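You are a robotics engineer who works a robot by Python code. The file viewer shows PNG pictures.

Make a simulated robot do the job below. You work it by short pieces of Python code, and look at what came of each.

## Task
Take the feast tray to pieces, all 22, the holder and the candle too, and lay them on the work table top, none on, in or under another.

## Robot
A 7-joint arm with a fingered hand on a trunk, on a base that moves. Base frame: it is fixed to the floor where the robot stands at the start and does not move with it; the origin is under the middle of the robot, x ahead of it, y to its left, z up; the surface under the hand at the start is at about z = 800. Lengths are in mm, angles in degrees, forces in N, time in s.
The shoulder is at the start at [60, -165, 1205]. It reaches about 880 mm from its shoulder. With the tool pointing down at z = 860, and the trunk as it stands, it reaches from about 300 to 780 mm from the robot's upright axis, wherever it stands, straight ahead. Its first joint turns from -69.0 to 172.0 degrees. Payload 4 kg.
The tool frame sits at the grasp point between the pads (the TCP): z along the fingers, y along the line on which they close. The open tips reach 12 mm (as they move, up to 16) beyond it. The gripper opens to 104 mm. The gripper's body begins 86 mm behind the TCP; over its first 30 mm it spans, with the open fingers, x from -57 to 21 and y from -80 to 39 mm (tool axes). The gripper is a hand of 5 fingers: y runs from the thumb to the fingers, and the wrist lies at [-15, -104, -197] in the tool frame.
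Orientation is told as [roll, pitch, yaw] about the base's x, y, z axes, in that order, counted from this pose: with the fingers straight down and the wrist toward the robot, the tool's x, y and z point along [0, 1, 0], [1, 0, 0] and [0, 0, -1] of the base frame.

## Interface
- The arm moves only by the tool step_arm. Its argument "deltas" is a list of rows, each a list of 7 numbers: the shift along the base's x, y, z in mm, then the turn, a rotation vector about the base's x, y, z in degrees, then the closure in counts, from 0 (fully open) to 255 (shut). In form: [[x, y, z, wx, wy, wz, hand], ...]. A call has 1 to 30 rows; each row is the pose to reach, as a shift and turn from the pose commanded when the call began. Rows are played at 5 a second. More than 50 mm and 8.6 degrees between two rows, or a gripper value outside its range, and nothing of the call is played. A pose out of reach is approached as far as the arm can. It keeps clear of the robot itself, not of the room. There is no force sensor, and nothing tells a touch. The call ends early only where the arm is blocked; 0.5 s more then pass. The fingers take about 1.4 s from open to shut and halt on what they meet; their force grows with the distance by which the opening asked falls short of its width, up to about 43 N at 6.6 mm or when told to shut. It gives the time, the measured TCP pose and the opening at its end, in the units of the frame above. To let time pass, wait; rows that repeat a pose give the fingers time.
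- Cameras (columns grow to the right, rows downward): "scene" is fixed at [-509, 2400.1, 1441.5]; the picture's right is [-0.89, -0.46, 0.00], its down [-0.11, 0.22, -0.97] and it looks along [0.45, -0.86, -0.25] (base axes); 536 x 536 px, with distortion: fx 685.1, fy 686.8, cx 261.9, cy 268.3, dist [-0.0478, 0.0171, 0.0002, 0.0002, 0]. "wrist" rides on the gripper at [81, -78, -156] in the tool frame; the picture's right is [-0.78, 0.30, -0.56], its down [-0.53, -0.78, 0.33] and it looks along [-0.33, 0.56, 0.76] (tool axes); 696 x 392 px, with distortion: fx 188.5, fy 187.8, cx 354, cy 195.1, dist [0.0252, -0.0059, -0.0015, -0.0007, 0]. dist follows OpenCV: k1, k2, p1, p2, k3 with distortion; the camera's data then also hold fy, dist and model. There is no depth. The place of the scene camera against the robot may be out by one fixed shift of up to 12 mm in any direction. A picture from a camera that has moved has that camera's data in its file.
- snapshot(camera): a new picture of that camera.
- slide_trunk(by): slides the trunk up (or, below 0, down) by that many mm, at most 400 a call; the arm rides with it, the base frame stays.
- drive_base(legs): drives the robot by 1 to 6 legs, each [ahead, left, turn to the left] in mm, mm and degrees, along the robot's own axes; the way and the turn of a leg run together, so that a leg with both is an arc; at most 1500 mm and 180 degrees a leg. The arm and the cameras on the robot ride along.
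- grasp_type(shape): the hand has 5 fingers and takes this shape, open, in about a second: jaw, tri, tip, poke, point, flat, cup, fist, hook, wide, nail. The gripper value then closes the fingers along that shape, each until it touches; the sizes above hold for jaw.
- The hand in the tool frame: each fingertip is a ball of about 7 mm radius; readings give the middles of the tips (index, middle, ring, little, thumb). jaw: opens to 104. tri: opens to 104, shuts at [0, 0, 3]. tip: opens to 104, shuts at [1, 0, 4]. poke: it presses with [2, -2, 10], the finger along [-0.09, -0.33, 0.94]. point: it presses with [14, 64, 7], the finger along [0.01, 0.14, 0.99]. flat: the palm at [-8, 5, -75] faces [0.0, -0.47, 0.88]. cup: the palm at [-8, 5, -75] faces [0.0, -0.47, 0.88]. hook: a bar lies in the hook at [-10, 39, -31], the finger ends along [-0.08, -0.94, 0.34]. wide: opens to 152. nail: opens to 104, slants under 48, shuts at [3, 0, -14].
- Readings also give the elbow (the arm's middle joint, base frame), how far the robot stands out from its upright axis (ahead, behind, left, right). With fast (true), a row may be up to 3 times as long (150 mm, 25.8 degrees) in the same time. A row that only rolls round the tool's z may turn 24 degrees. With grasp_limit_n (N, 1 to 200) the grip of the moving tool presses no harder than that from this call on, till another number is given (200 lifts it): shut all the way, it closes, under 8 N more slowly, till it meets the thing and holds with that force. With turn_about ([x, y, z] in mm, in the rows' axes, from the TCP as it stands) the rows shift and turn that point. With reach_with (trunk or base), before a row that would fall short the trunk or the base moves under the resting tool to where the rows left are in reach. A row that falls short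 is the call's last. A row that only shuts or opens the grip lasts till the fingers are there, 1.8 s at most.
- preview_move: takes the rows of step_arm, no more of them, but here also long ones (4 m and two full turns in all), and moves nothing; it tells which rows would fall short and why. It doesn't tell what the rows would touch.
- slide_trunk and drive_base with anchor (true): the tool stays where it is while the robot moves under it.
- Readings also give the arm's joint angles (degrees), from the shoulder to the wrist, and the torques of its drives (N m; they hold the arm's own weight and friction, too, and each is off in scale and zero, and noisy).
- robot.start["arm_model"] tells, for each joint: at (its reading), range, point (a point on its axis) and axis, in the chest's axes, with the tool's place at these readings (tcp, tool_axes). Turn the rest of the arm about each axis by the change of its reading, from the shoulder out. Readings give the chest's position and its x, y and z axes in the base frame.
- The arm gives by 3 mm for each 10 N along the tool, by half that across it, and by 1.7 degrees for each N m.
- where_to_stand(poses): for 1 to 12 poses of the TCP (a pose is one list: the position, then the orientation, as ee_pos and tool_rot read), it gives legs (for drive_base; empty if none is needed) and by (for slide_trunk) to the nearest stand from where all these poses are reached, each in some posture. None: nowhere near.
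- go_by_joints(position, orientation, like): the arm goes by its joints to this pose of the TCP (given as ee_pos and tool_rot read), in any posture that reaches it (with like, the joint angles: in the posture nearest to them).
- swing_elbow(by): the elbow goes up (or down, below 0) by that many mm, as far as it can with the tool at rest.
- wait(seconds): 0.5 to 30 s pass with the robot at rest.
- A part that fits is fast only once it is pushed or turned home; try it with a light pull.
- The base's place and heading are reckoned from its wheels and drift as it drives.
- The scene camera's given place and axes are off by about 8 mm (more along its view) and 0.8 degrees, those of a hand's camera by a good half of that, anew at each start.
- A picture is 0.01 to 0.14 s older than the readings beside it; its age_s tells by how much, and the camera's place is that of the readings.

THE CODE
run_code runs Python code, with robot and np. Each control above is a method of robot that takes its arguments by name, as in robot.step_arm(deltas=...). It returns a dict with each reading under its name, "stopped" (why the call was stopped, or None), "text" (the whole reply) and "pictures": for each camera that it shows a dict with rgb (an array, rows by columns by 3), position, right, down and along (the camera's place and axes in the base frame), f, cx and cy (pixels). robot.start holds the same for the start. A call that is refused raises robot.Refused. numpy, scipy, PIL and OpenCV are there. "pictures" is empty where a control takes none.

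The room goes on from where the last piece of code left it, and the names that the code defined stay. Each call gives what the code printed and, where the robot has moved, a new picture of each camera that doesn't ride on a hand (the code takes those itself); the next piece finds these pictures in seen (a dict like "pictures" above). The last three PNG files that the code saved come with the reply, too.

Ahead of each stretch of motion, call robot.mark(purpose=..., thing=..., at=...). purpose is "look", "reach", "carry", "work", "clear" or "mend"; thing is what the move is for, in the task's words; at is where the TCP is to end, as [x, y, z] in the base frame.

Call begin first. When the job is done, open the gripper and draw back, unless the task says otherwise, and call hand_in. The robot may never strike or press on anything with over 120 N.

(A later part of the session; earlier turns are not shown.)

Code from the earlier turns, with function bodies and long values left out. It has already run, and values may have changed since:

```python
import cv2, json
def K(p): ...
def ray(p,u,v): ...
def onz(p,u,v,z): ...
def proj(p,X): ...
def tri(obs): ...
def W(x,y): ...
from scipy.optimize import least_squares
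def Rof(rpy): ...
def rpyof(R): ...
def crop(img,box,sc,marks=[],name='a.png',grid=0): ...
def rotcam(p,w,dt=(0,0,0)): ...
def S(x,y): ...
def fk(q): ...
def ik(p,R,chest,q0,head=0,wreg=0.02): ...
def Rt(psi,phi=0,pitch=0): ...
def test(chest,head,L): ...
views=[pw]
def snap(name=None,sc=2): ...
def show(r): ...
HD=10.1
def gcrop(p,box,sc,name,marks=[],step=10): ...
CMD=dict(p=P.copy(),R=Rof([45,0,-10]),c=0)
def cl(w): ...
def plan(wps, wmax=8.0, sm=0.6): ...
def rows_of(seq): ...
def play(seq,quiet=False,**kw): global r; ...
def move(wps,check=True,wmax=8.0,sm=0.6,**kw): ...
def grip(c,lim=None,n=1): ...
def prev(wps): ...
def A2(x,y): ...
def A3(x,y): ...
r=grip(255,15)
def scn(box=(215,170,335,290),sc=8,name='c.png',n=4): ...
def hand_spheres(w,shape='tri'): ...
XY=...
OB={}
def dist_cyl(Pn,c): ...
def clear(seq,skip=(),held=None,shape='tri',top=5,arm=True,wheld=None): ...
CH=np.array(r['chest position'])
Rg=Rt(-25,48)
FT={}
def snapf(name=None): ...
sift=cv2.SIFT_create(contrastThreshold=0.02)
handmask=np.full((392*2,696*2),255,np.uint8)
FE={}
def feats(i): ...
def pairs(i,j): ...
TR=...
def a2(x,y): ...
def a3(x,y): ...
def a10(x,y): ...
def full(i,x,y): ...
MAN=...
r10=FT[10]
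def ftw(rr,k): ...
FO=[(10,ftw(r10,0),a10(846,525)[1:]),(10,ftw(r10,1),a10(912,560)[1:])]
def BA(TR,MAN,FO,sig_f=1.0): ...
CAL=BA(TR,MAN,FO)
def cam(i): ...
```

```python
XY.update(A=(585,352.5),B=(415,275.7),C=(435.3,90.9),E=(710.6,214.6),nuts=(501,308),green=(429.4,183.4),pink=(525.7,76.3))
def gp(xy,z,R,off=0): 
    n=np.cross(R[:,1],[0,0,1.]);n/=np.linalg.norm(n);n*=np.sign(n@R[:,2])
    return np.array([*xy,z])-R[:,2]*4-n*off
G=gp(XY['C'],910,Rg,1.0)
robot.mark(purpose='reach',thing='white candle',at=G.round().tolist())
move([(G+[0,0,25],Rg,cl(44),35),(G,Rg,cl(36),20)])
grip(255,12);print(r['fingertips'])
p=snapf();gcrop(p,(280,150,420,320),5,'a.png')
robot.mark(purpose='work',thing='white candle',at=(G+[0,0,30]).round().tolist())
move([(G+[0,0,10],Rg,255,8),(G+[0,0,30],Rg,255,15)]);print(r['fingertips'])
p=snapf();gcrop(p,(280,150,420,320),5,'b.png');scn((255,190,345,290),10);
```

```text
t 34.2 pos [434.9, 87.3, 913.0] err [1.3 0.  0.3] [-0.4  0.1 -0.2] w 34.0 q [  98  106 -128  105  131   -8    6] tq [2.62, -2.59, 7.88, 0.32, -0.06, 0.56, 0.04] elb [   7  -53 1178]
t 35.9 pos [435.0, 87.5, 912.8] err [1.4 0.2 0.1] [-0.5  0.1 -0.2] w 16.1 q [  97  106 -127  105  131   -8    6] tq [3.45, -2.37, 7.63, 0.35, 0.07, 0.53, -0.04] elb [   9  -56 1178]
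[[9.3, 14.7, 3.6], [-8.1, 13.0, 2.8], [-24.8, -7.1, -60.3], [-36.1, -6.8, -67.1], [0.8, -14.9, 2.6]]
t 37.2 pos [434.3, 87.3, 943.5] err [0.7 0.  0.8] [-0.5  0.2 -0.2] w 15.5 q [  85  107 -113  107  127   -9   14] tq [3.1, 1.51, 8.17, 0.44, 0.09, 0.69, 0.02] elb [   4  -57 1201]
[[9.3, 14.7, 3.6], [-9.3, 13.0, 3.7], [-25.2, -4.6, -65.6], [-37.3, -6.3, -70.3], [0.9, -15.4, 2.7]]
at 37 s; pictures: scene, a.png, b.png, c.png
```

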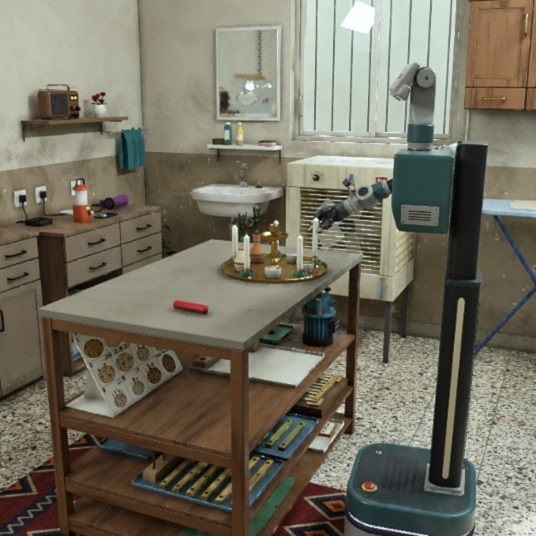

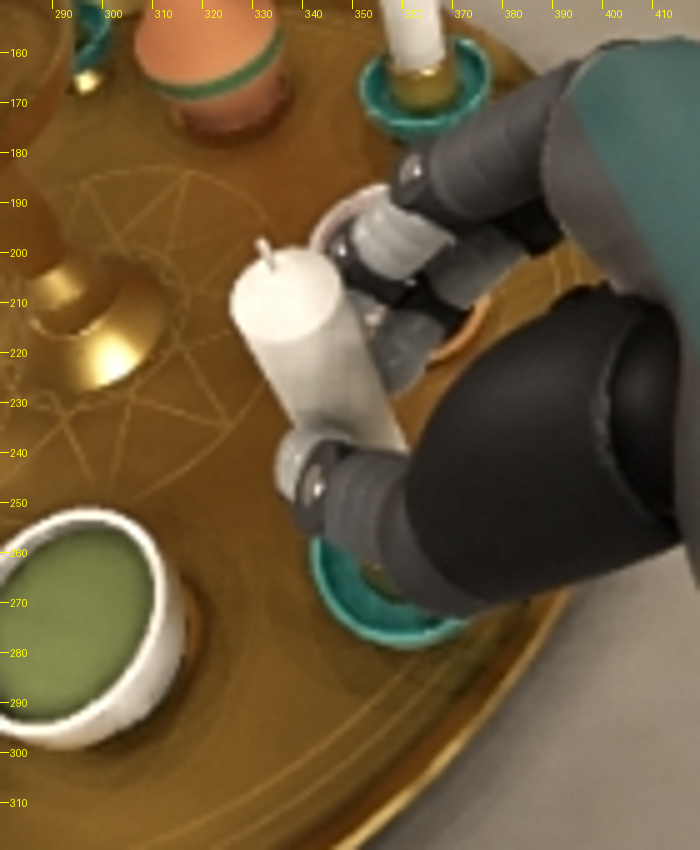

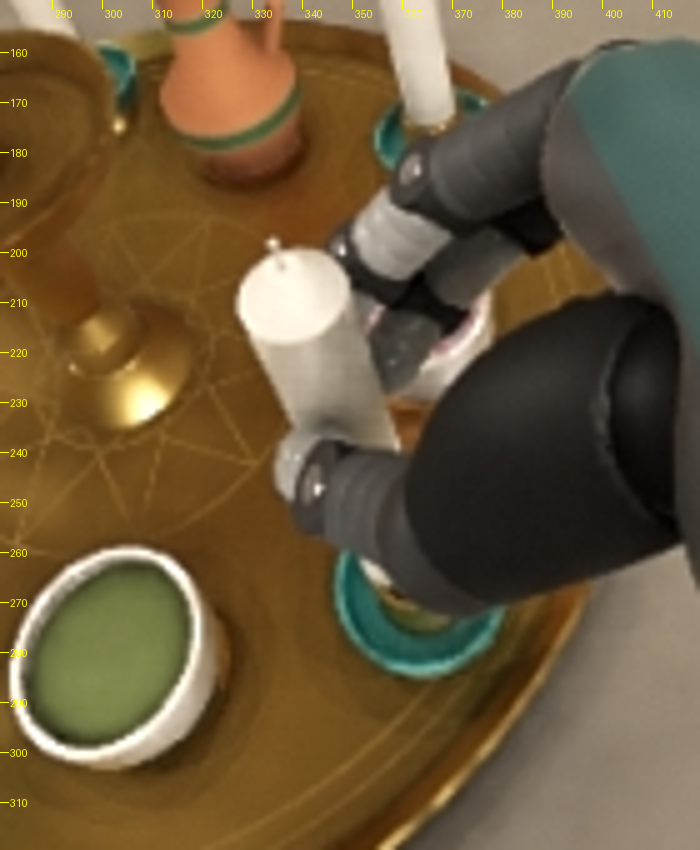

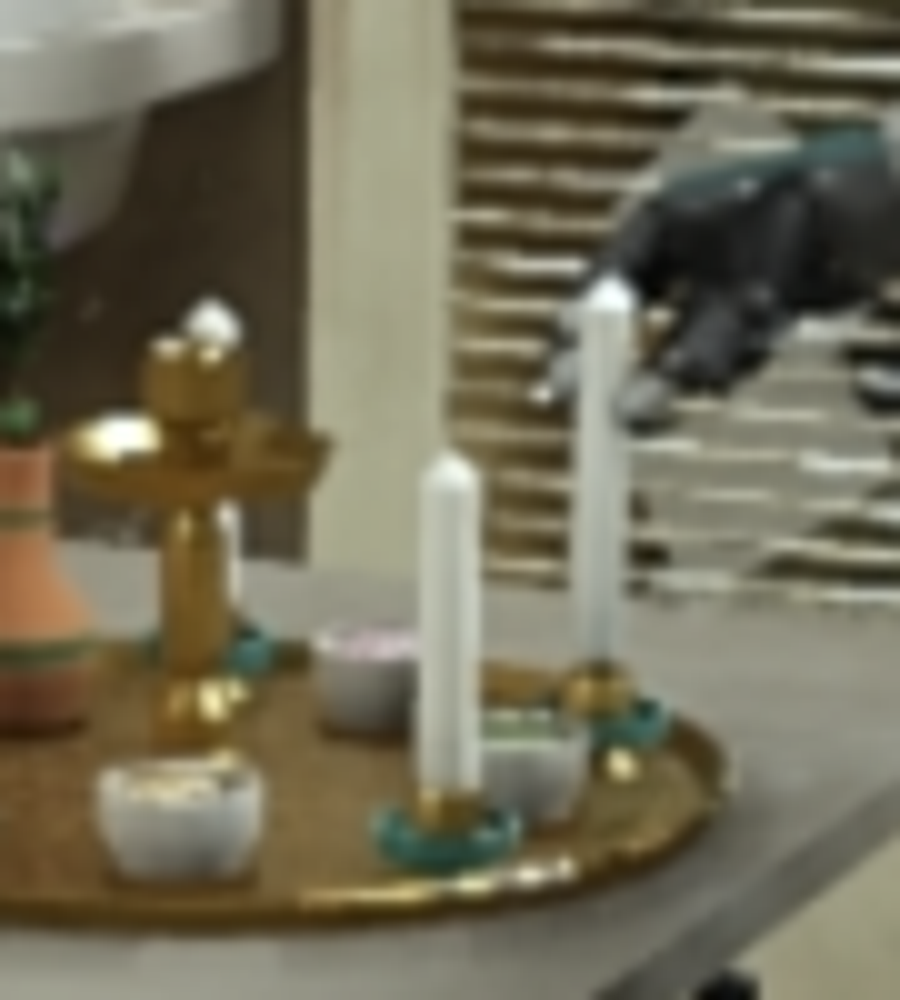

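```python
def rod(R,lo,hi,rad,c=(0,0,4)):
    u=R.T@np.array([0,0,1.]);return np.array([[*(np.array(c)+u*s),rad] for s in np.arange(lo+rad,hi-rad+8,8)])
del OB['cC']
OB['red']=[(x,757-0.08*(x-540),15,800,830) for x in range(495,615,15)]
Rp=Rt(85,-42);PL=np.array([555,692,818.])
wps=[(G+[-5,5,110],Rt(-20,44),255,40),([425,270,1075],Rt(15,20),255,48),([500,520,990],Rt(60,-22),255,48),(PL+[-3,-8,50],Rp,255,45),(PL+[0,0,10],Rp,255,22),(PL,Rp,255,8)]
clear(plan(wps),held=rod(Rg,-100,50,10),wheld=16,top=6)
```

```text
24 rows [('table', (1, 23)), ('red', (5, 23)), ('sC', (22, 0)), ('cB', (29, 8)), ('cA', (45, 12)), ('green', (60, 0))] jm 22
at 37 s; pictures: none, as the robot has not moved
```

```python
print(onz(cam(10),113/2,617/2,815),onz(cam(10),196/2,524/2,815))
PL=np.array([560,680,818.5])
wps=[(G+[-5,5,115],Rt(-20,44),255,40),([425,270,1080],Rt(15,20),255,48),([500,520,990],Rt(60,-22),255,48),(PL+[-3,-8,50],Rp,255,45),(PL+[0,0,10],Rp,255,22),(PL,Rp,255,8)]
robot.mark(purpose='carry',thing='white candle',at=PL.tolist())
move(wps);print(r['fingertips'])
p=snapf();gcrop(p,(280,140,420,320),5,'a.png');scn((160,260,250,330),12);
```

```text
[502.15996726 766.99506455 815.        ] [601.63214589 744.05251407 815.        ]
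t 43.2 pos [560.4, 680.0, 818.4] err [ 0.4  0.  -0.1] [ 0.2 -0.1 -0.2] w 15.4 q [ 63  12 -91  71  23 -34   1] tq [18.69, -1.49, 7.4, 2.42, -0.45, 0.53, 0.09] elb [ 329  290 1052]
[[9.0, 14.6, 3.2], [-9.3, 13.0, 3.7], [-25.2, -4.6, -65.6], [-37.3, -6.3, -70.3], [1.6, -14.9, 3.4]]
at 43 s; pictures: scene, a.png, c.png
```

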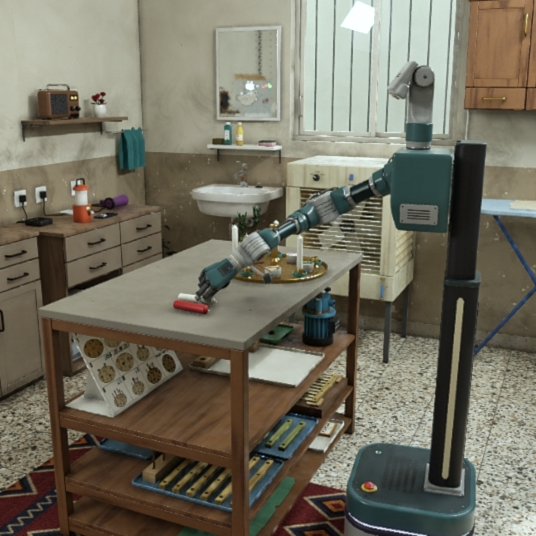

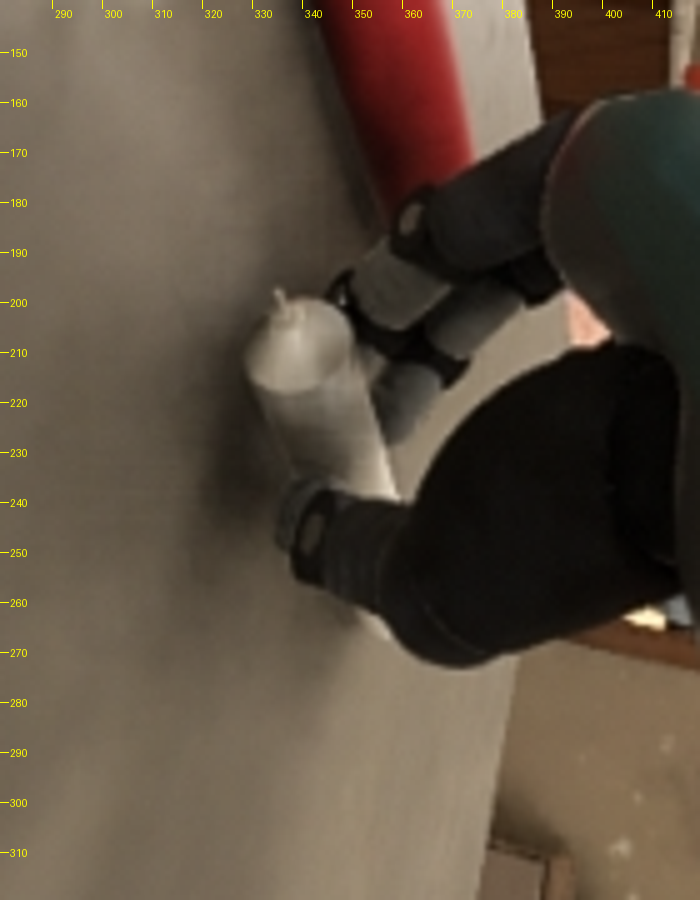

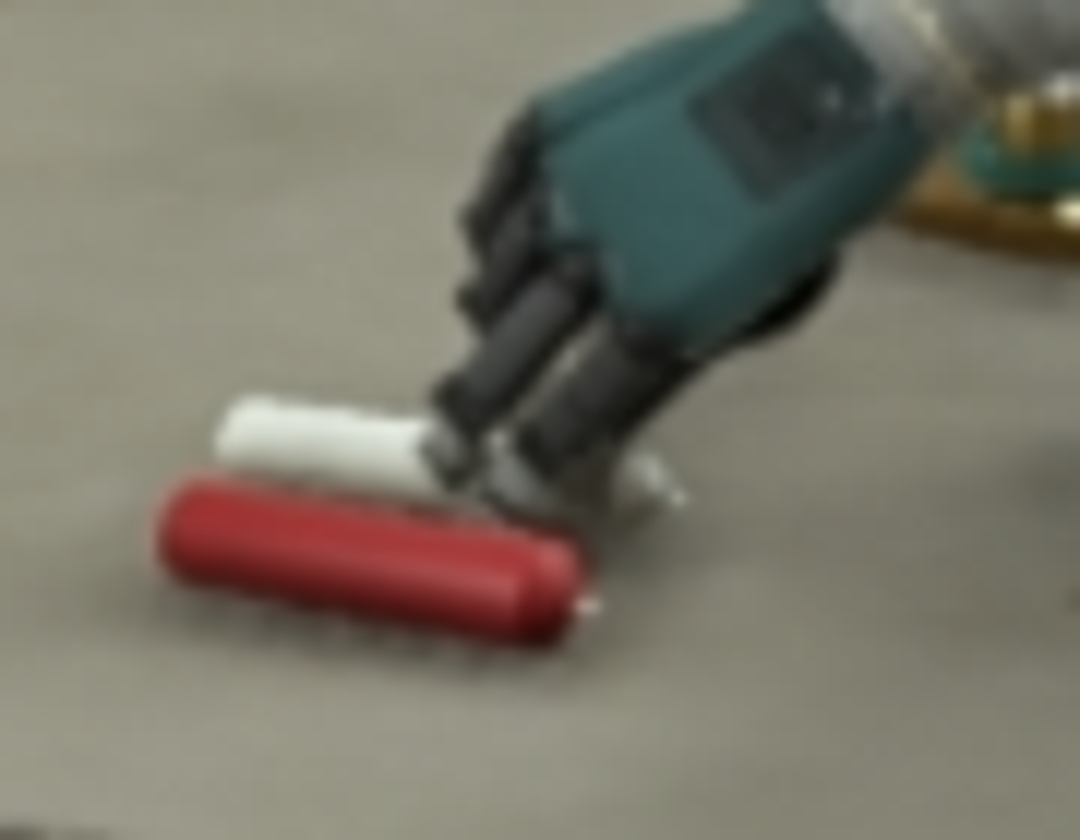

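```python
print(onz(cam(10),*a10(884,243)[1:],962),onz(cam(11),280+425/5,150+87/5,823),tri([(cam(10),*a10(884,243)[1:])]+[(cam(11),280+425/5,150+87/5)]) if 0 else '')
def lying(name,p,psi,lo,hi,rad):
    u=np.array([np.cos(np.radians(psi+90)),np.sin(np.radians(psi+90))])
    OB[name]=[(*(np.array(p[:2])+u*s),rad,800,800+2*rad) for s in np.arange(lo+rad/2,hi,12)]
def release(w,thing,dz=0,up=None):
    robot.mark(purpose='clear',thing=thing,at=(CMD['p']+[0,0,40]).round().tolist())
    play([(CMD['p']+[0,0,dz],CMD['R'],CMD['c'])]*(1 if dz else 0)+[(CMD['p']+[0,0,dz],CMD['R'],cl(w))])
release(33,'white candle',-1.5)
lying('wC',PL,85,-100,50,10)
XY['D']=tuple(onz(cam(10),*a10(884,243)[1:],962)[:2]);k='D'
OB['c'+k]=[(*XY[k],10.5,815,962)];OB['s'+k]=[(*XY[k],29,800,824),(*XY[k],14,800,835)]
Rg=Rt(-30,55);G=gp(XY['D'],908,Rg,0.5)
wps=[(PL+[-5,-5,45],Rp,cl(36),25),([500,520,1000],Rt(55,-18),cl(50),48),([500,250,1055],Rt(5,25),None,48),(G+[-20,0,120],Rg,None,48),(G+[-5,-8,82],Rg,None,30)]
clear(plan(wps));clear(plan(wps+[(G,Rg,cl(36),25)]),skip=['cD','table','wC','red']);
```

```text
[617.8078844  52.4071522 962.       ] [618.37075696  53.28209189 823.        ] 
t 44.9 pos [560.5, 680.5, 816.5] err [ 0.5  0.5 -0.5] [ 0.1 -0.1 -0.1] w 34.4 q [ 63  12 -91  71  22 -34   1] tq [18.33, -1.37, 7.24, 2.29, -0.41, 0.52, 0.07] elb [ 330  287 1052]
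24 rows [('wC', (5, 0)), ('table', (10, 0)), ('red', (16, 0)), ('cD', (24, 23)), ('sp2', (36, 19))] jm 23
27 rows [('table', (10, 0)), ('sp2', (37, 19)), ('sD', (58, 26)), ('socket', (67, 17)), ('pink', (69, 26))] jm 20
at 45 s; pictures: scene
```

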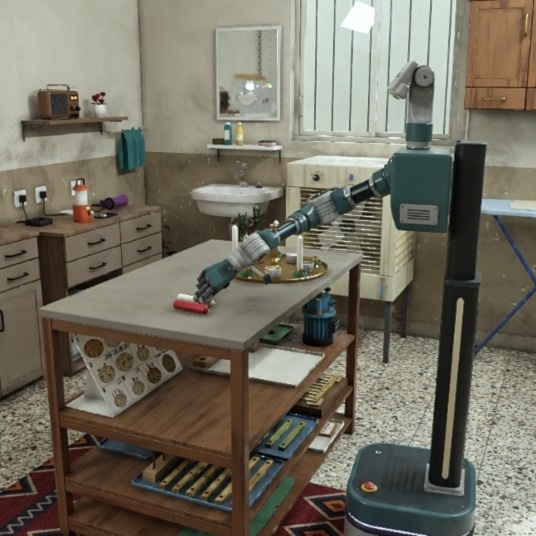

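```python
robot.mark(purpose='reach',thing='white candle',at=G.round().tolist())
move(wps)
p=snapf('a.png');i=len(views)-1
gcrop(cam(i),(220,120,440,340),5,'b.png',proj(cam(i),[[*XY[k],962] for k in 'ABDE']));scn((160,190,340,330),6);
```

```text
t 50.9 pos [611.6, 42.7, 990.8] err [ 0.7  1.6 -1.5] [-0.4  0.1 -0. ] w 48.5 q [ 47  82 -62  72 140 -21  10] tq [9.26, 12.76, 8.61, -0.25, 0.3, 0.57, -0.07] elb [ 139  -37 1168]
at 51 s; pictures: scene, a.png, b.png, c.png
```

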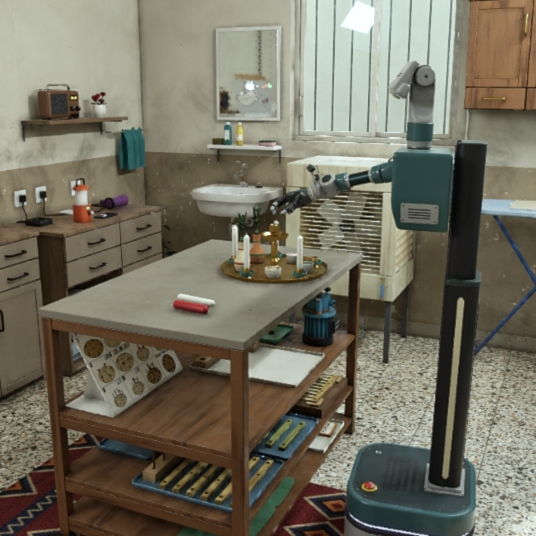

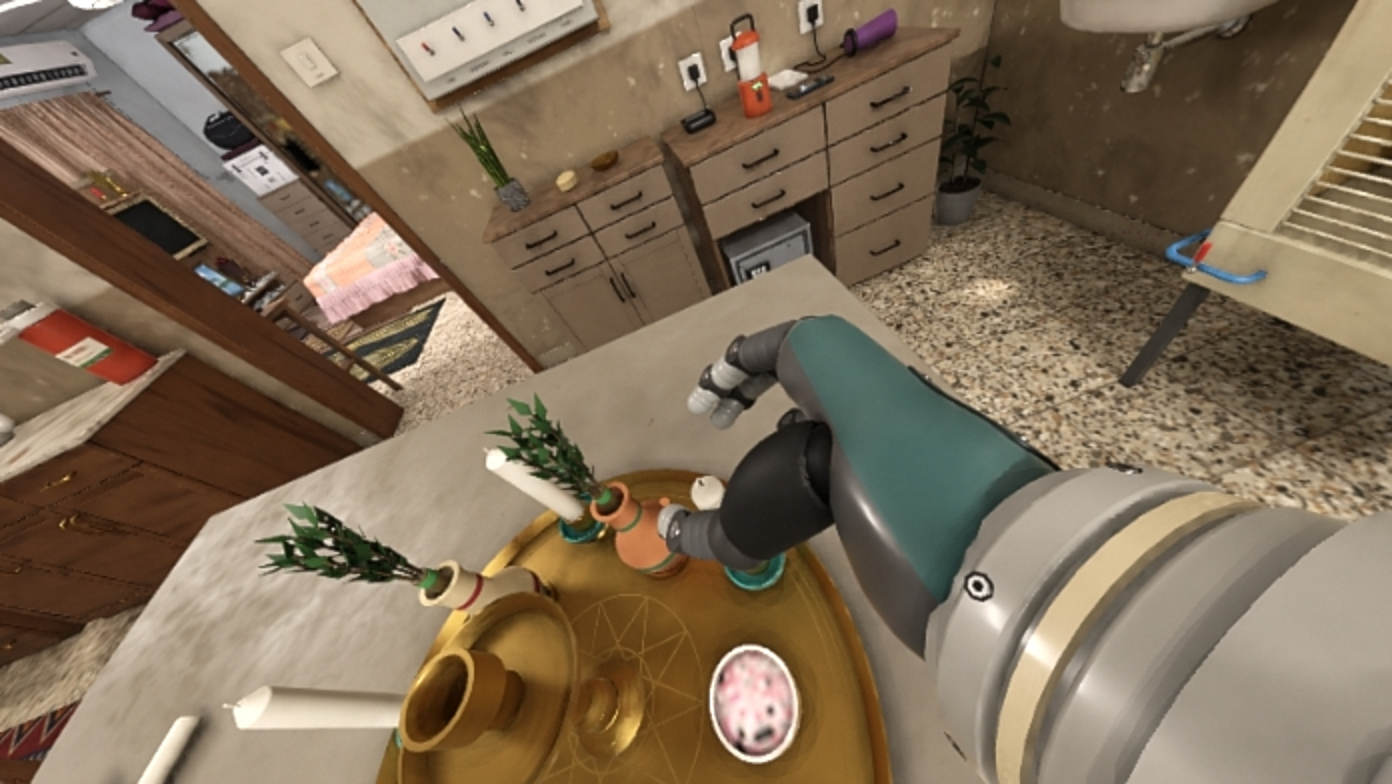

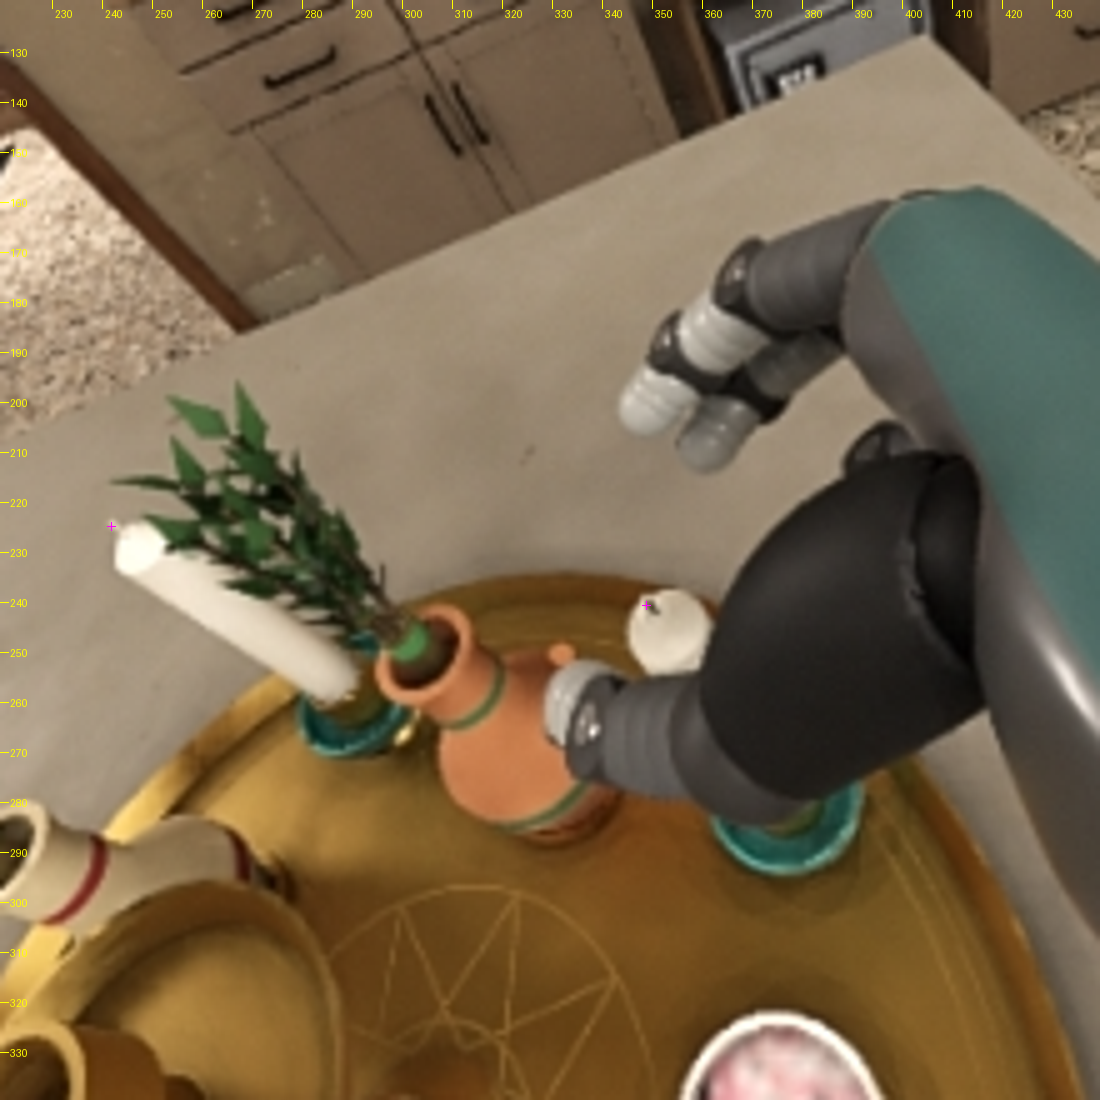

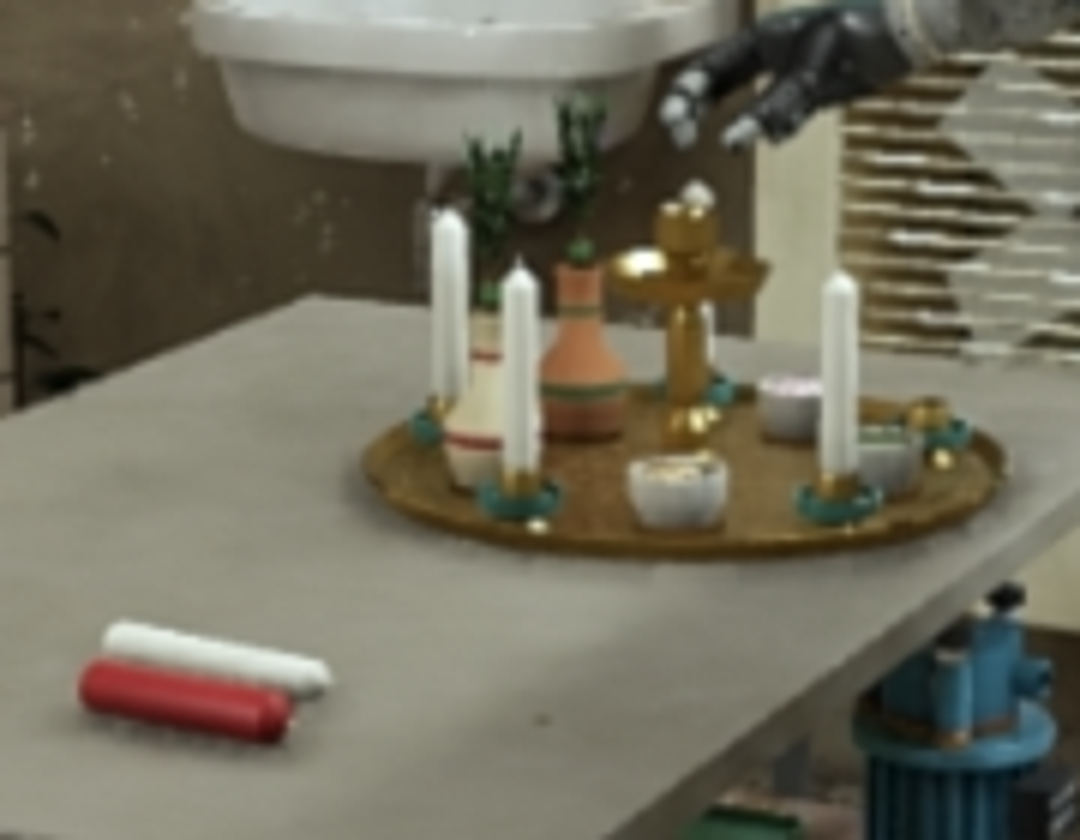

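```python
print(tri([(cam(10),*a10(884,243)[1:]),(cam(i),220+649/5-.4,120+603/5-.4)]))
G=gp((617.7,52.2),908,Rg,0.5)
def take(G,Rg,thing,w0,lim=12,w1=None):
    robot.mark(purpose='reach',thing=thing,at=G.round().tolist())
    move([(G+[0,0,25],Rg,cl(w1 or w0+8),35),(G,Rg,cl(w0),20)],quiet=True)
    grip(255,lim);print(r['fingertips'])
take(G,Rg,'white candle',36)
assert 12<r['width']<22
del OB['cD']
Rp=Rt(85,-35);PL=np.array([572,620,816.])
wps=[(G+[0,0,12],Rg,255,10),(G+[0,0,45],Rg,255,22),(G+[-25,5,130],Rt(-25,50),255,40),([510,230,1085],Rt(10,25),255,48),([505,470,1020],Rt(55,-15),255,48),(PL+[-5,-12,55],Rp,255,45),(PL+[0,0,10],Rp,255,22),(PL,Rp,255,8)]
o=clear(plan(wps),skip=['sD'],held=rod(Rg,-95,50,10),wheld=16,top=7)
```

```text
(array([618.54935438,  52.11103046, 961.29809073]), [0.3, 0.3])
t 54.3 pos [615.6, 49.4, 910.6] err [-0.2  0.5  0.3] [ 0.  -0.1  0.1] w 14.3 q [ 33  73 -51  65 149 -20  -6] tq [10.42, 13.79, 7.44, -0.27, 0.21, 0.39, -0.03] elb [ 153  -18 1118]
[[8.4, 14.9, 3.6], [-9.1, 14.7, 4.2], [-25.2, -6.9, -61.2], [-36.3, -8.1, -67.6], [0.2, -13.8, 3.1]]
28 rows [('table', (0, 27)), ('wC', (12, 27)), ('cA', (23, 16)), ('socket', (27, 9)), ('dish', (36, 8)), ('v2', (51, 2)), ('pink', (53, 1))] jm 22
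at 54 s; pictures: scene
```

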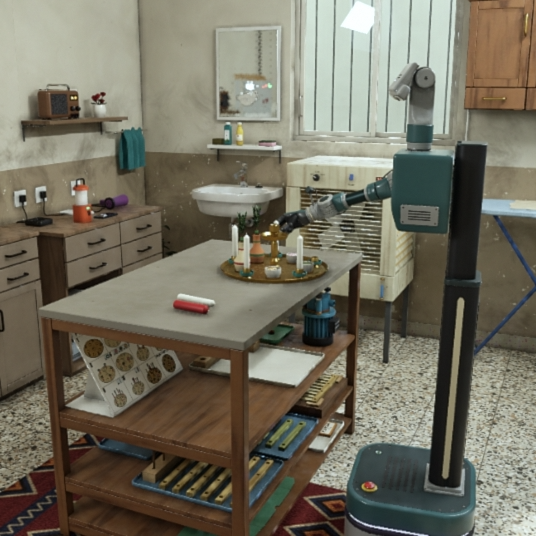

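```python
wps[3]=([505,230,1095],Rt(10,25),255,48);wps[4]=([495,470,1030],Rt(55,-15),255,48)
robot.mark(purpose='carry',thing='white candle',at=PL.tolist())
move(wps);print(r['fingertips'])
p=snapf();gcrop(p,(280,140,420,320),5,'a.png');scn((160,190,340,330),6);
```

```text
t 60.8 pos [572.1, 618.6, 816.9] err [ 0.1 -1.4  0.9] [ 0.1 -0.  -0.3] w 14.8 q [ 58  20 -79  74  40 -35 -20] tq [16.48, -0.91, 6.87, 3.07, -0.15, 0.65, 0.13] elb [ 319  240 1035]
[[8.1, 13.2, 3.0], [-8.6, 14.5, 3.3], [-24.9, -4.5, -66.1], [-37.2, -5.1, -71.0], [0.2, -13.8, 3.1]]
at 61 s; pictures: scene, a.png, c.png
```

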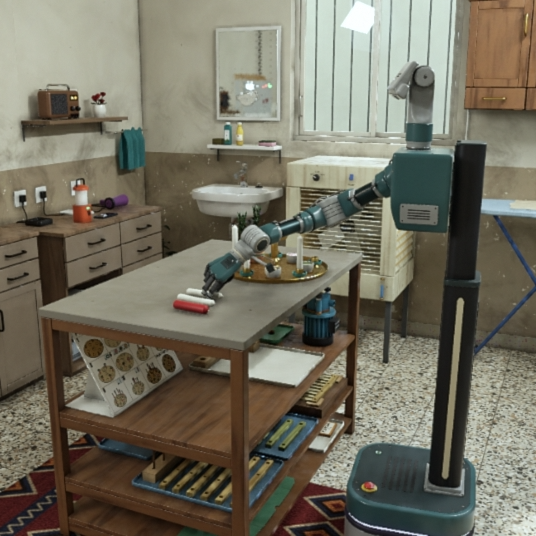

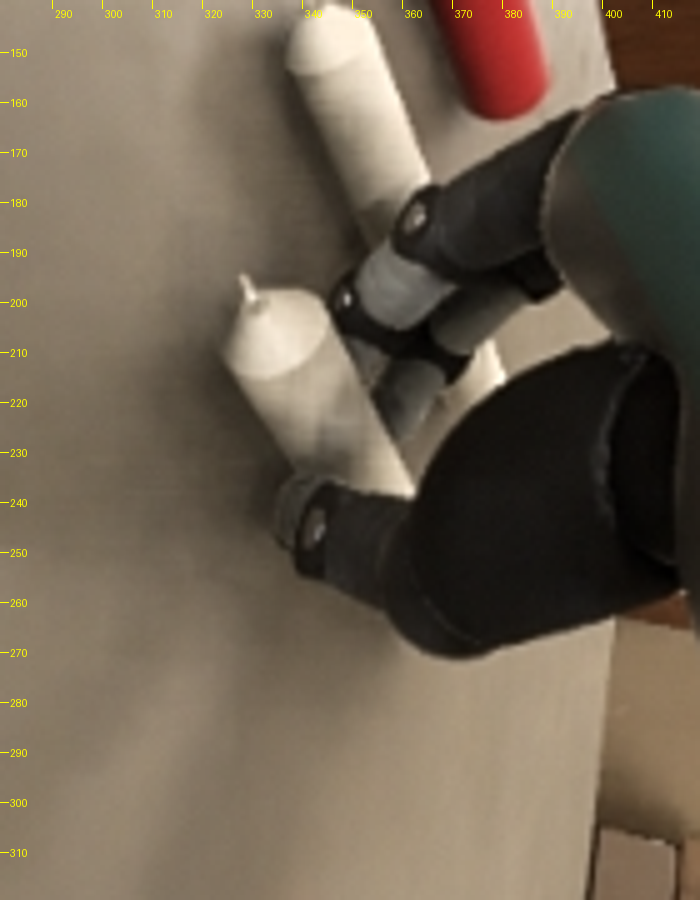

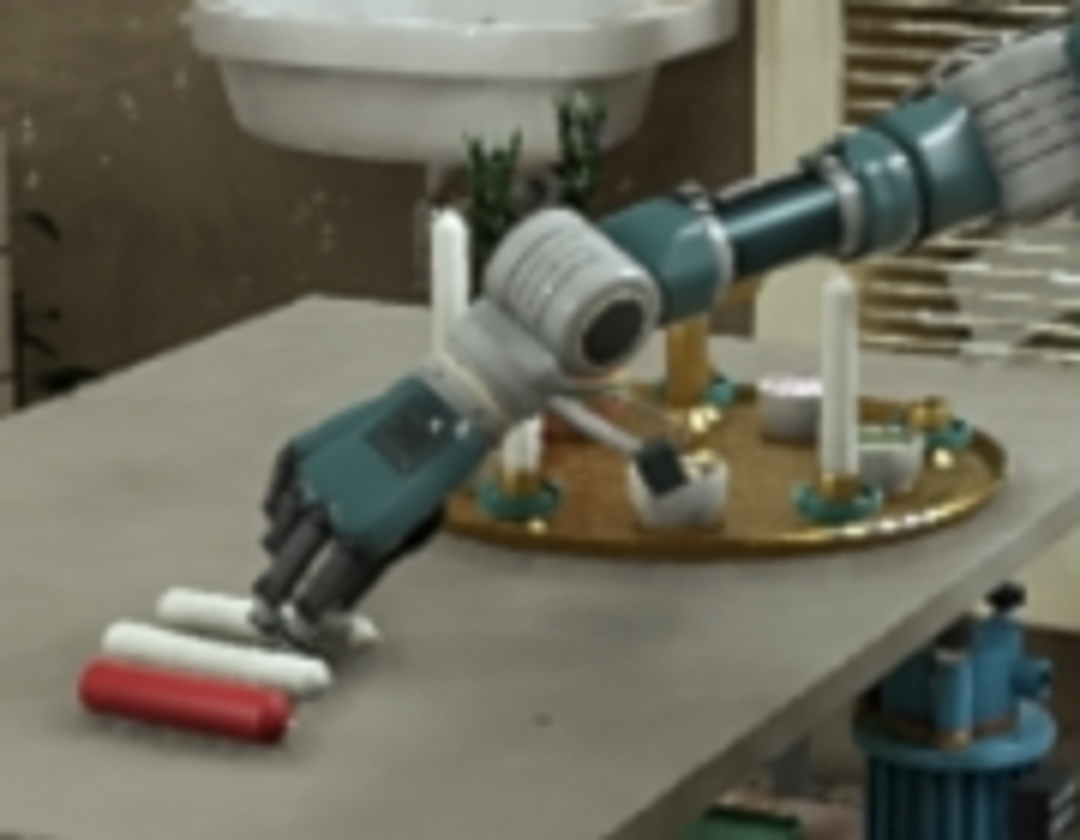

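```python
release(33,'white candle');lying('wD',PL,85,-100,50,10)
Rg=Rt(-10,55);G=gp(XY['B'],908,Rg,0.5)
wps=[(PL+[-5,-5,45],Rp,cl(36),25),([490,470,1000],Rt(50,-10),cl(48),48),([425,320,1030],Rt(10,35),None,48),(G+[0,0,85],Rg,None,40),(G+[0,0,25],Rg,cl(44),35),(G,Rg,cl(36),20)]
def ok(o,lim=8): 
    assert all(v[0]>=lim for k,v in o if k!='table'),o
clear(plan(wps[:4]),skip=['wD']);ok(clear(plan(wps),skip=['cB','wD']))
robot.mark(purpose='reach',thing='white candle',at=G.round().tolist())
move(wps);grip(255,12);print(r['fingertips'])
p=snapf('a.png')
assert 12<r['width']<22
del OB['cB']
Rp=Rt(85,-35);PL=np.array([588,560,816.])
wps=[(G+[0,0,12],Rg,255,10),(G+[0,0,50],Rg,255,22),([420,330,1000],Rt(10,35),255,45),([490,490,965],Rt(55,-12),255,48),(PL+[-8,-5,55],Rp,255,45),(PL+[0,0,10],Rp,255,22),(PL,Rp,255,8)]
o=clear(plan(wps),skip=['sB'],held=rod(Rg,-95,50,10),wheld=16,top=7)
```

```text
t 62.3 pos [569.9, 618.9, 817.4] err [-2.1 -1.1  1.4] [ 0.2 -0.  -0.3] w 38.2 q [ 58  20 -79  74  40 -35 -20] tq [16.53, -0.46, 6.26, 2.59, -0.02, 0.75, 0.04] elb [ 319  240 1035]
20 rows [('table', (10, 0)), ('wC', (13, 0)), ('cB', (23, 19)), ('red', (70, 0)), ('dish', (75, 19))] jm 19
23 rows [('table', (10, 0)), ('wC', (13, 0)), ('green', (42, 22)), ('dish', (43, 21)), ('sB', (58, 22))] jm 19
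t: 68.0
ee_pos: [419.0, 272.4, 929.2]
tool_rot: [54.2, -0.3, -10.5]
width: 37.1
shape: tri
fingertips: [[8.9, 24.2, 3.1], [-9.0, 25.5, 2.3], [-24.8, -7.1, -55.6], [-36.0, -9.2, -62.5], [0.2, -23.6, 2.4]]
joint angles: [114.1, 94.3, -149.3, 119.6, -34.9, -4.5, 173.5]
joint torques: [5.2, -5.91, -29.2, 1.39, -0.08, -0.23, -0.04]
elbow: [79.2, -51.6, 1186.1]
out of reach, approached as far as the arm can: row 23 (row 23: joint 3, 7 at its end (1 is at the shoulder); short by 9.0 mm and 0.0 degrees)
joints allow a turn about the tool's z of: [0.0, 0.0]
trunk travel left (down, up): [-700.0, 210.0]
robot x, y, heading: [-64.2, 433.6, 10.1]
stands out: [494.0, 242.0, 242.0, 563.0]
chest position: [-76.1, 443.2, 1210.5]
chest axes: [[0.9842, 0.1769, 0.0103], [-0.1769, 0.9842, -0.0076], [-0.0115, 0.0057, 0.9999]]
Traceback (most recent call last):
  File "code34", line 9, in <module>
    move(wps);grip(255,12);print(r['fingertips'])
    ~~~~^^^^^
  File "code13", line 33, in move
    return play(seq,**kw)
  File "code13", line 28, in play
    print(r['text']);raise RuntimeError('stopped/short')
                     ^^^^^^^^^^^^^^^^^^^^^^^^^^^^^^^^^^^
RuntimeError: stopped/short
at 68 s; pictures: scene
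```

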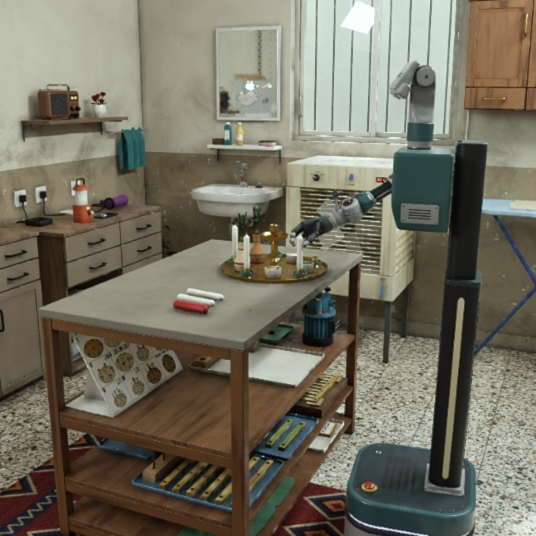

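```python
print(CMD['p'],rpyof(CMD['R']))
x=robot.preview_move(deltas=[[0,0,0,0,0,0,167]]);print(x['text'])
print(CMD['p']+np.array(r['fingertips'])@CMD['R'].T)
p=snapf();gcrop(p,(280,140,420,320),5,'a.png');scn((240,200,350,300),8);
q=np.array(r['joint angles'])
for psi,phi,z in [(-10,55,910),(-10,45,910),(-10,40,915),(0,45,915),(10,45,915),(-25,45,915)]:
    Rx=Rt(psi,phi);g=gp(XY['B'],z,Rx)
    print(psi,phi,z,[ (a.round(),round(b,1),c.round()) for a,b,c in [ik(g,Rx,CH,q,HD)]])
```

```text
[414.34419887 271.98076699 910.29430575] [ 5.50000000e+01 -1.27222187e-14 -1.00000000e+01]
every row is in reach
fingertips at the last pose, as now bent (base frame): [[439.0, 275.0, 925.0], [438.0, 265.0, 910.0], [396.0, 214.0, 932.0], [392.0, 203.0, 926.0], [390.0, 278.0, 919.0]]
[[439.50394818 275.30655011 915.80667199]
 [438.88755385 264.32440252 901.60271154]
 [396.97319051 214.35215352 921.87018491]
 [392.80808321 202.82407419 916.65335942]
 [391.46404223 278.12793397 909.08155271]]
-10 55 910 [(array([ 109.,   95., -145.,  119.,  -32.,   -4.,  170.]), np.float64(8.3), array([  63.,  -41., 1188.]))]
-10 45 910 [(array([  98.,   93., -131.,  122.,   18.,  -12.,  117.]), np.float64(0.1), array([  72.,  -40., 1195.]))]
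-10 40 915 [(array([ 104.,   93., -134.,  125.,   32.,  -19.,  102.]), np.float64(0.1), array([  72.,  -40., 1194.]))]
0 45 915 [(array([-16.,  95., -19., 117., -35.,   2., 170.]), np.float64(0.3), array([  96.,  -34., 1226.]))]
10 45 915 [(array([ 115.,   89., -145.,  110.,  -36.,   17.,  164.]), np.float64(0.0), array([  97.,  -34., 1202.]))]
-25 45 915 [(array([ 110.,   93., -145.,  130.,   -1.,  -32.,  143.]), np.float64(0.0), array([  74.,  -39., 1192.]))]
at 68 s; pictures: scene, a.png, c.png
```

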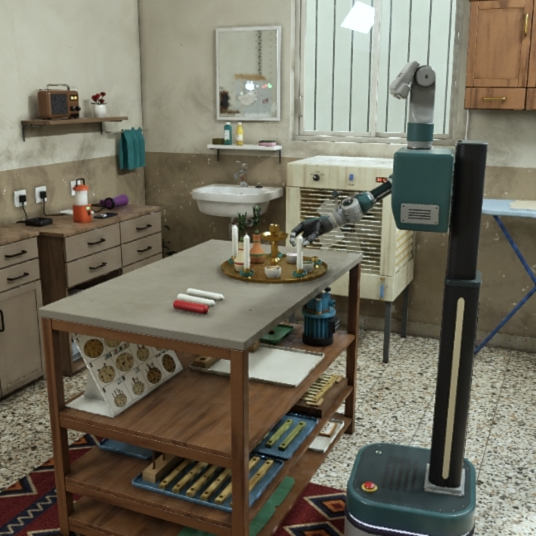

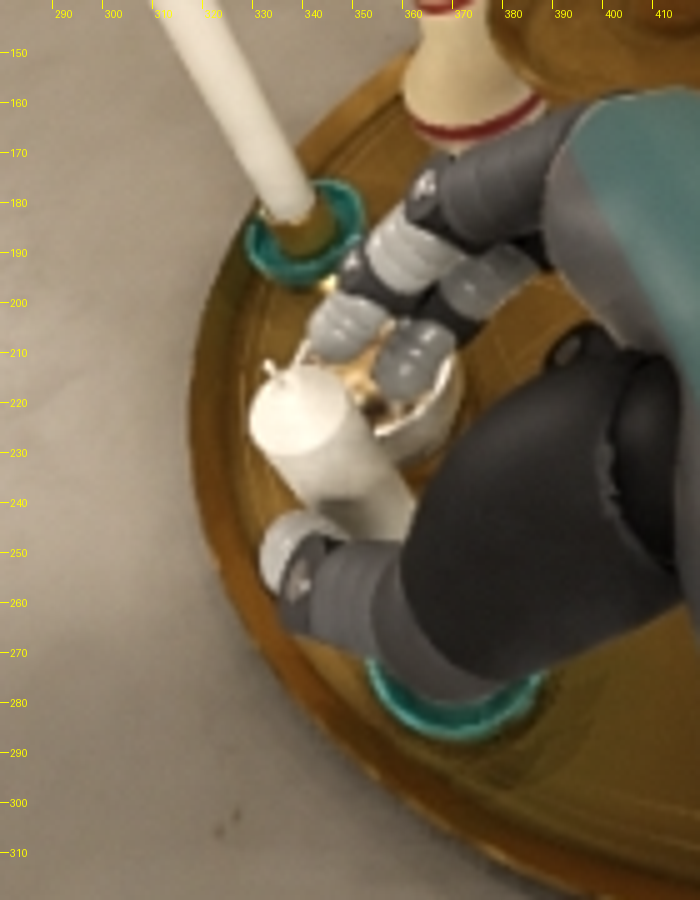

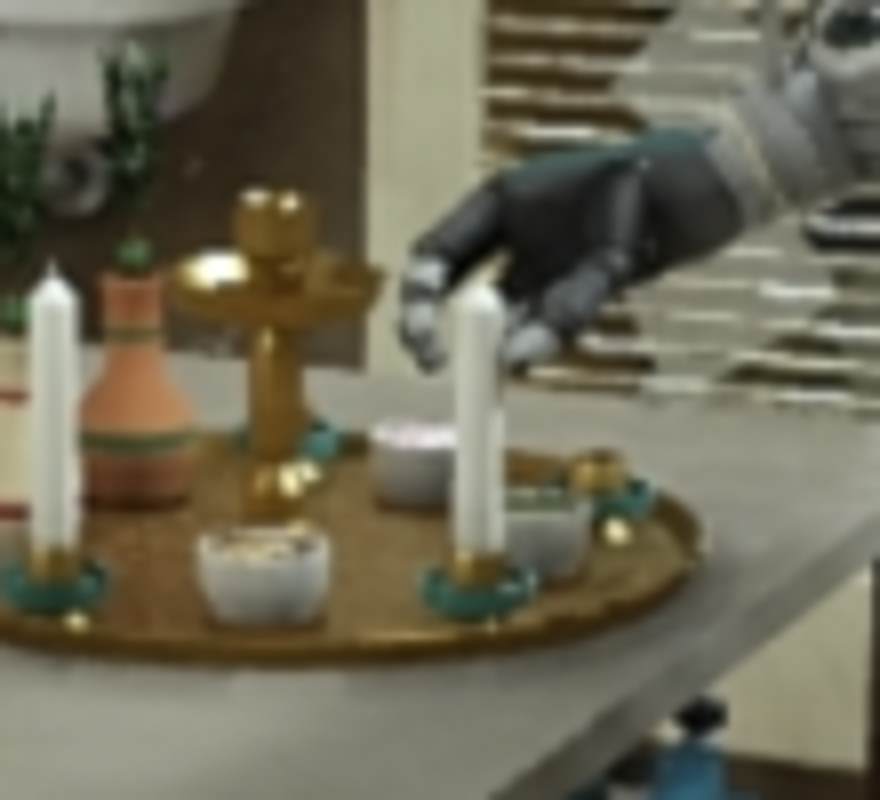

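```python
def sync():
    x=robot.preview_move(deltas=[[0,0,0,0,0,0,int(CMD['c'])]]);ft=np.array(x['fingertips at the last pose, as now bent (base frame)'])
    return (ft-np.array(r['fingertips'])@CMD['R'].T).mean(0)
CMD['p']=sync();print(CMD['p'])
def pv(seq):
    st=int(np.ceil(len(seq)/30));s=seq[::-1][::st][::-1]
    x=robot.preview_move(deltas=rows_of(s));good='every row is in reach' in x['text']
    if not good: print(x['text'])
    return good
def move(wps,wmax=8.0,sm=0.6,**kw):
    seq=plan(wps,wmax,sm)
    assert pv(seq),'preview failed'
    return play(seq,**kw)
Rg=Rt(-10,42);G=gp(XY['B'],914,Rg,0.5)
robot.mark(purpose='mend',thing='white candle',at=G.round().tolist())
move([(G,Rg,cl(40),10)],wmax=5)
p=snapf();gcrop(p,(280,140,420,320),5,'a.png')
```

```text
[413.41683528 271.99374413 919.69140963]
t 69.5 pos [414.8, 273.0, 915.1] err [ 0.4  0.4 -1.9] [-0.5 -0.1  0.1] w 37.8 q [  78   91 -112  124   20  -16  115] tq [6.53, 2.84, 6.71, 1.34, -0.37, 0.61, 0.06] elb [  96  -48 1196]
at 69 s; pictures: scene, a.png
```

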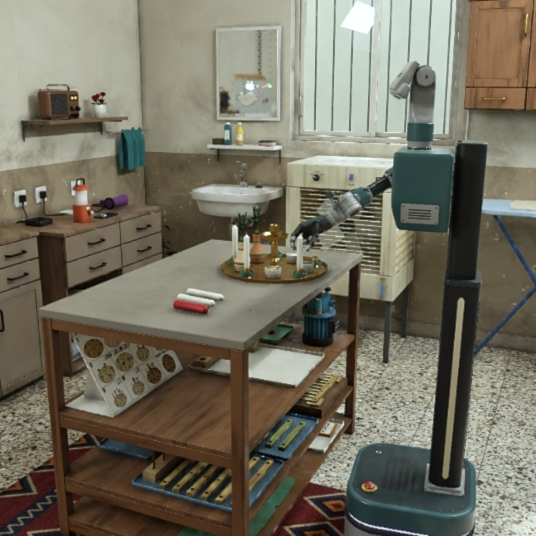

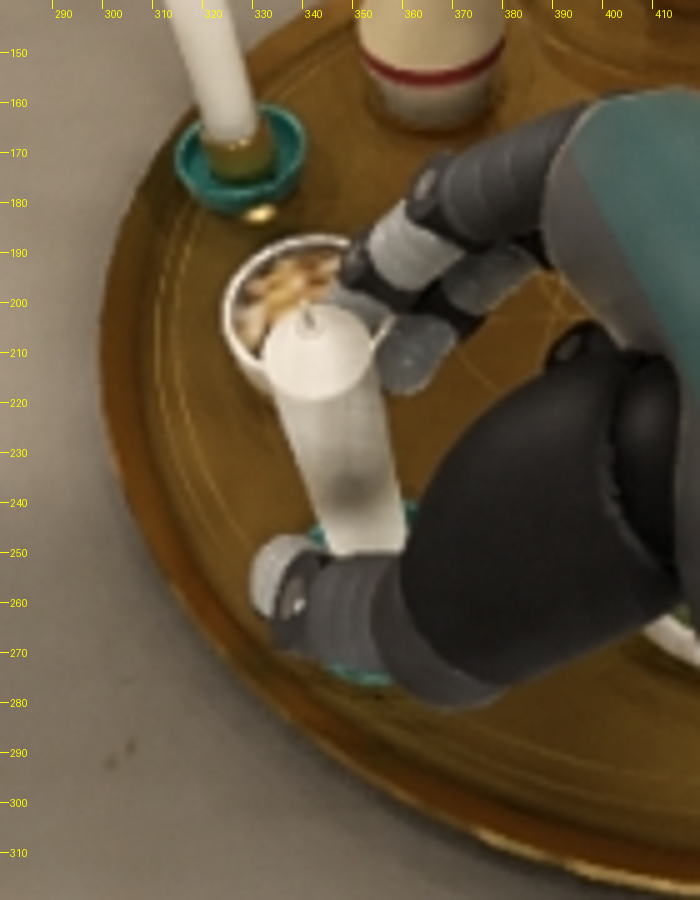

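```python
robot.mark(purpose='reach',thing='white candle',at=G.round().tolist())
grip(255,12);print(r['fingertips'])
assert 12<r['width']<22
del OB['cB']
Rp=Rt(85,-47);PL=np.array([585,560,817.5])
wps=[(G+[0,0,12],Rg,255,10),(G+[0,0,50],Rg,255,22),([420,330,1005],Rt(10,25),255,45),([480,490,965],Rt(55,-20),255,48),(PL+[-8,-5,55],Rp,255,45),(PL+[0,0,10],Rp,255,22),(PL,Rp,255,8)]
o=clear(plan(wps),skip=['sB'],held=rod(Rg,-102,45,10),wheld=16,top=7);ok(o)
robot.mark(purpose='carry',thing='white candle',at=PL.tolist())
move(wps);print(r['fingertips'])
p=snapf();gcrop(p,(280,140,420,320),5,'a.png');scn((160,190,340,330),6);
```

```text
t 71.2 pos [414.6, 273.2, 915.9] err [ 0.2  0.6 -1.1] [-0.5 -0.1  0.1] w 13.8 q [  78   92 -112  124   20  -16  115] tq [5.84, 3.15, 6.08, 2.17, -0.25, 0.76, 0.05] elb [  96  -48 1196]
[[8.4, 14.9, 5.1], [-9.1, 14.1, 4.1], [-25.2, -6.9, -60.1], [-34.1, -8.2, -65.7], [-0.2, -14.0, 3.3]]
24 rows [('table', (0, 23)), ('wD', (9, 23)), ('dish', (49, 0)), ('green', (52, 1)), ('nuts', (54, 1)), ('wC', (61, 23)), ('cA', (65, 12))] jm 16
t 76.3 pos [586.0, 560.3, 816.5] err [ 1.   0.3 -1. ] [ 0.2 -0.3  0.1] w 11.9 q [  67   28 -100   82   10  -27   15] tq [16.83, 0.66, 7.53, 1.0, -0.4, 0.29, 0.13] elb [ 331  194 1079]
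[[7.9, 13.2, 3.8], [-8.8, 14.2, 5.5], [-25.0, -5.5, -65.1], [-36.5, -6.1, -71.1], [-0.5, -14.1, 2.9]]
at 76 s; pictures: scene, a.png, c.png
```

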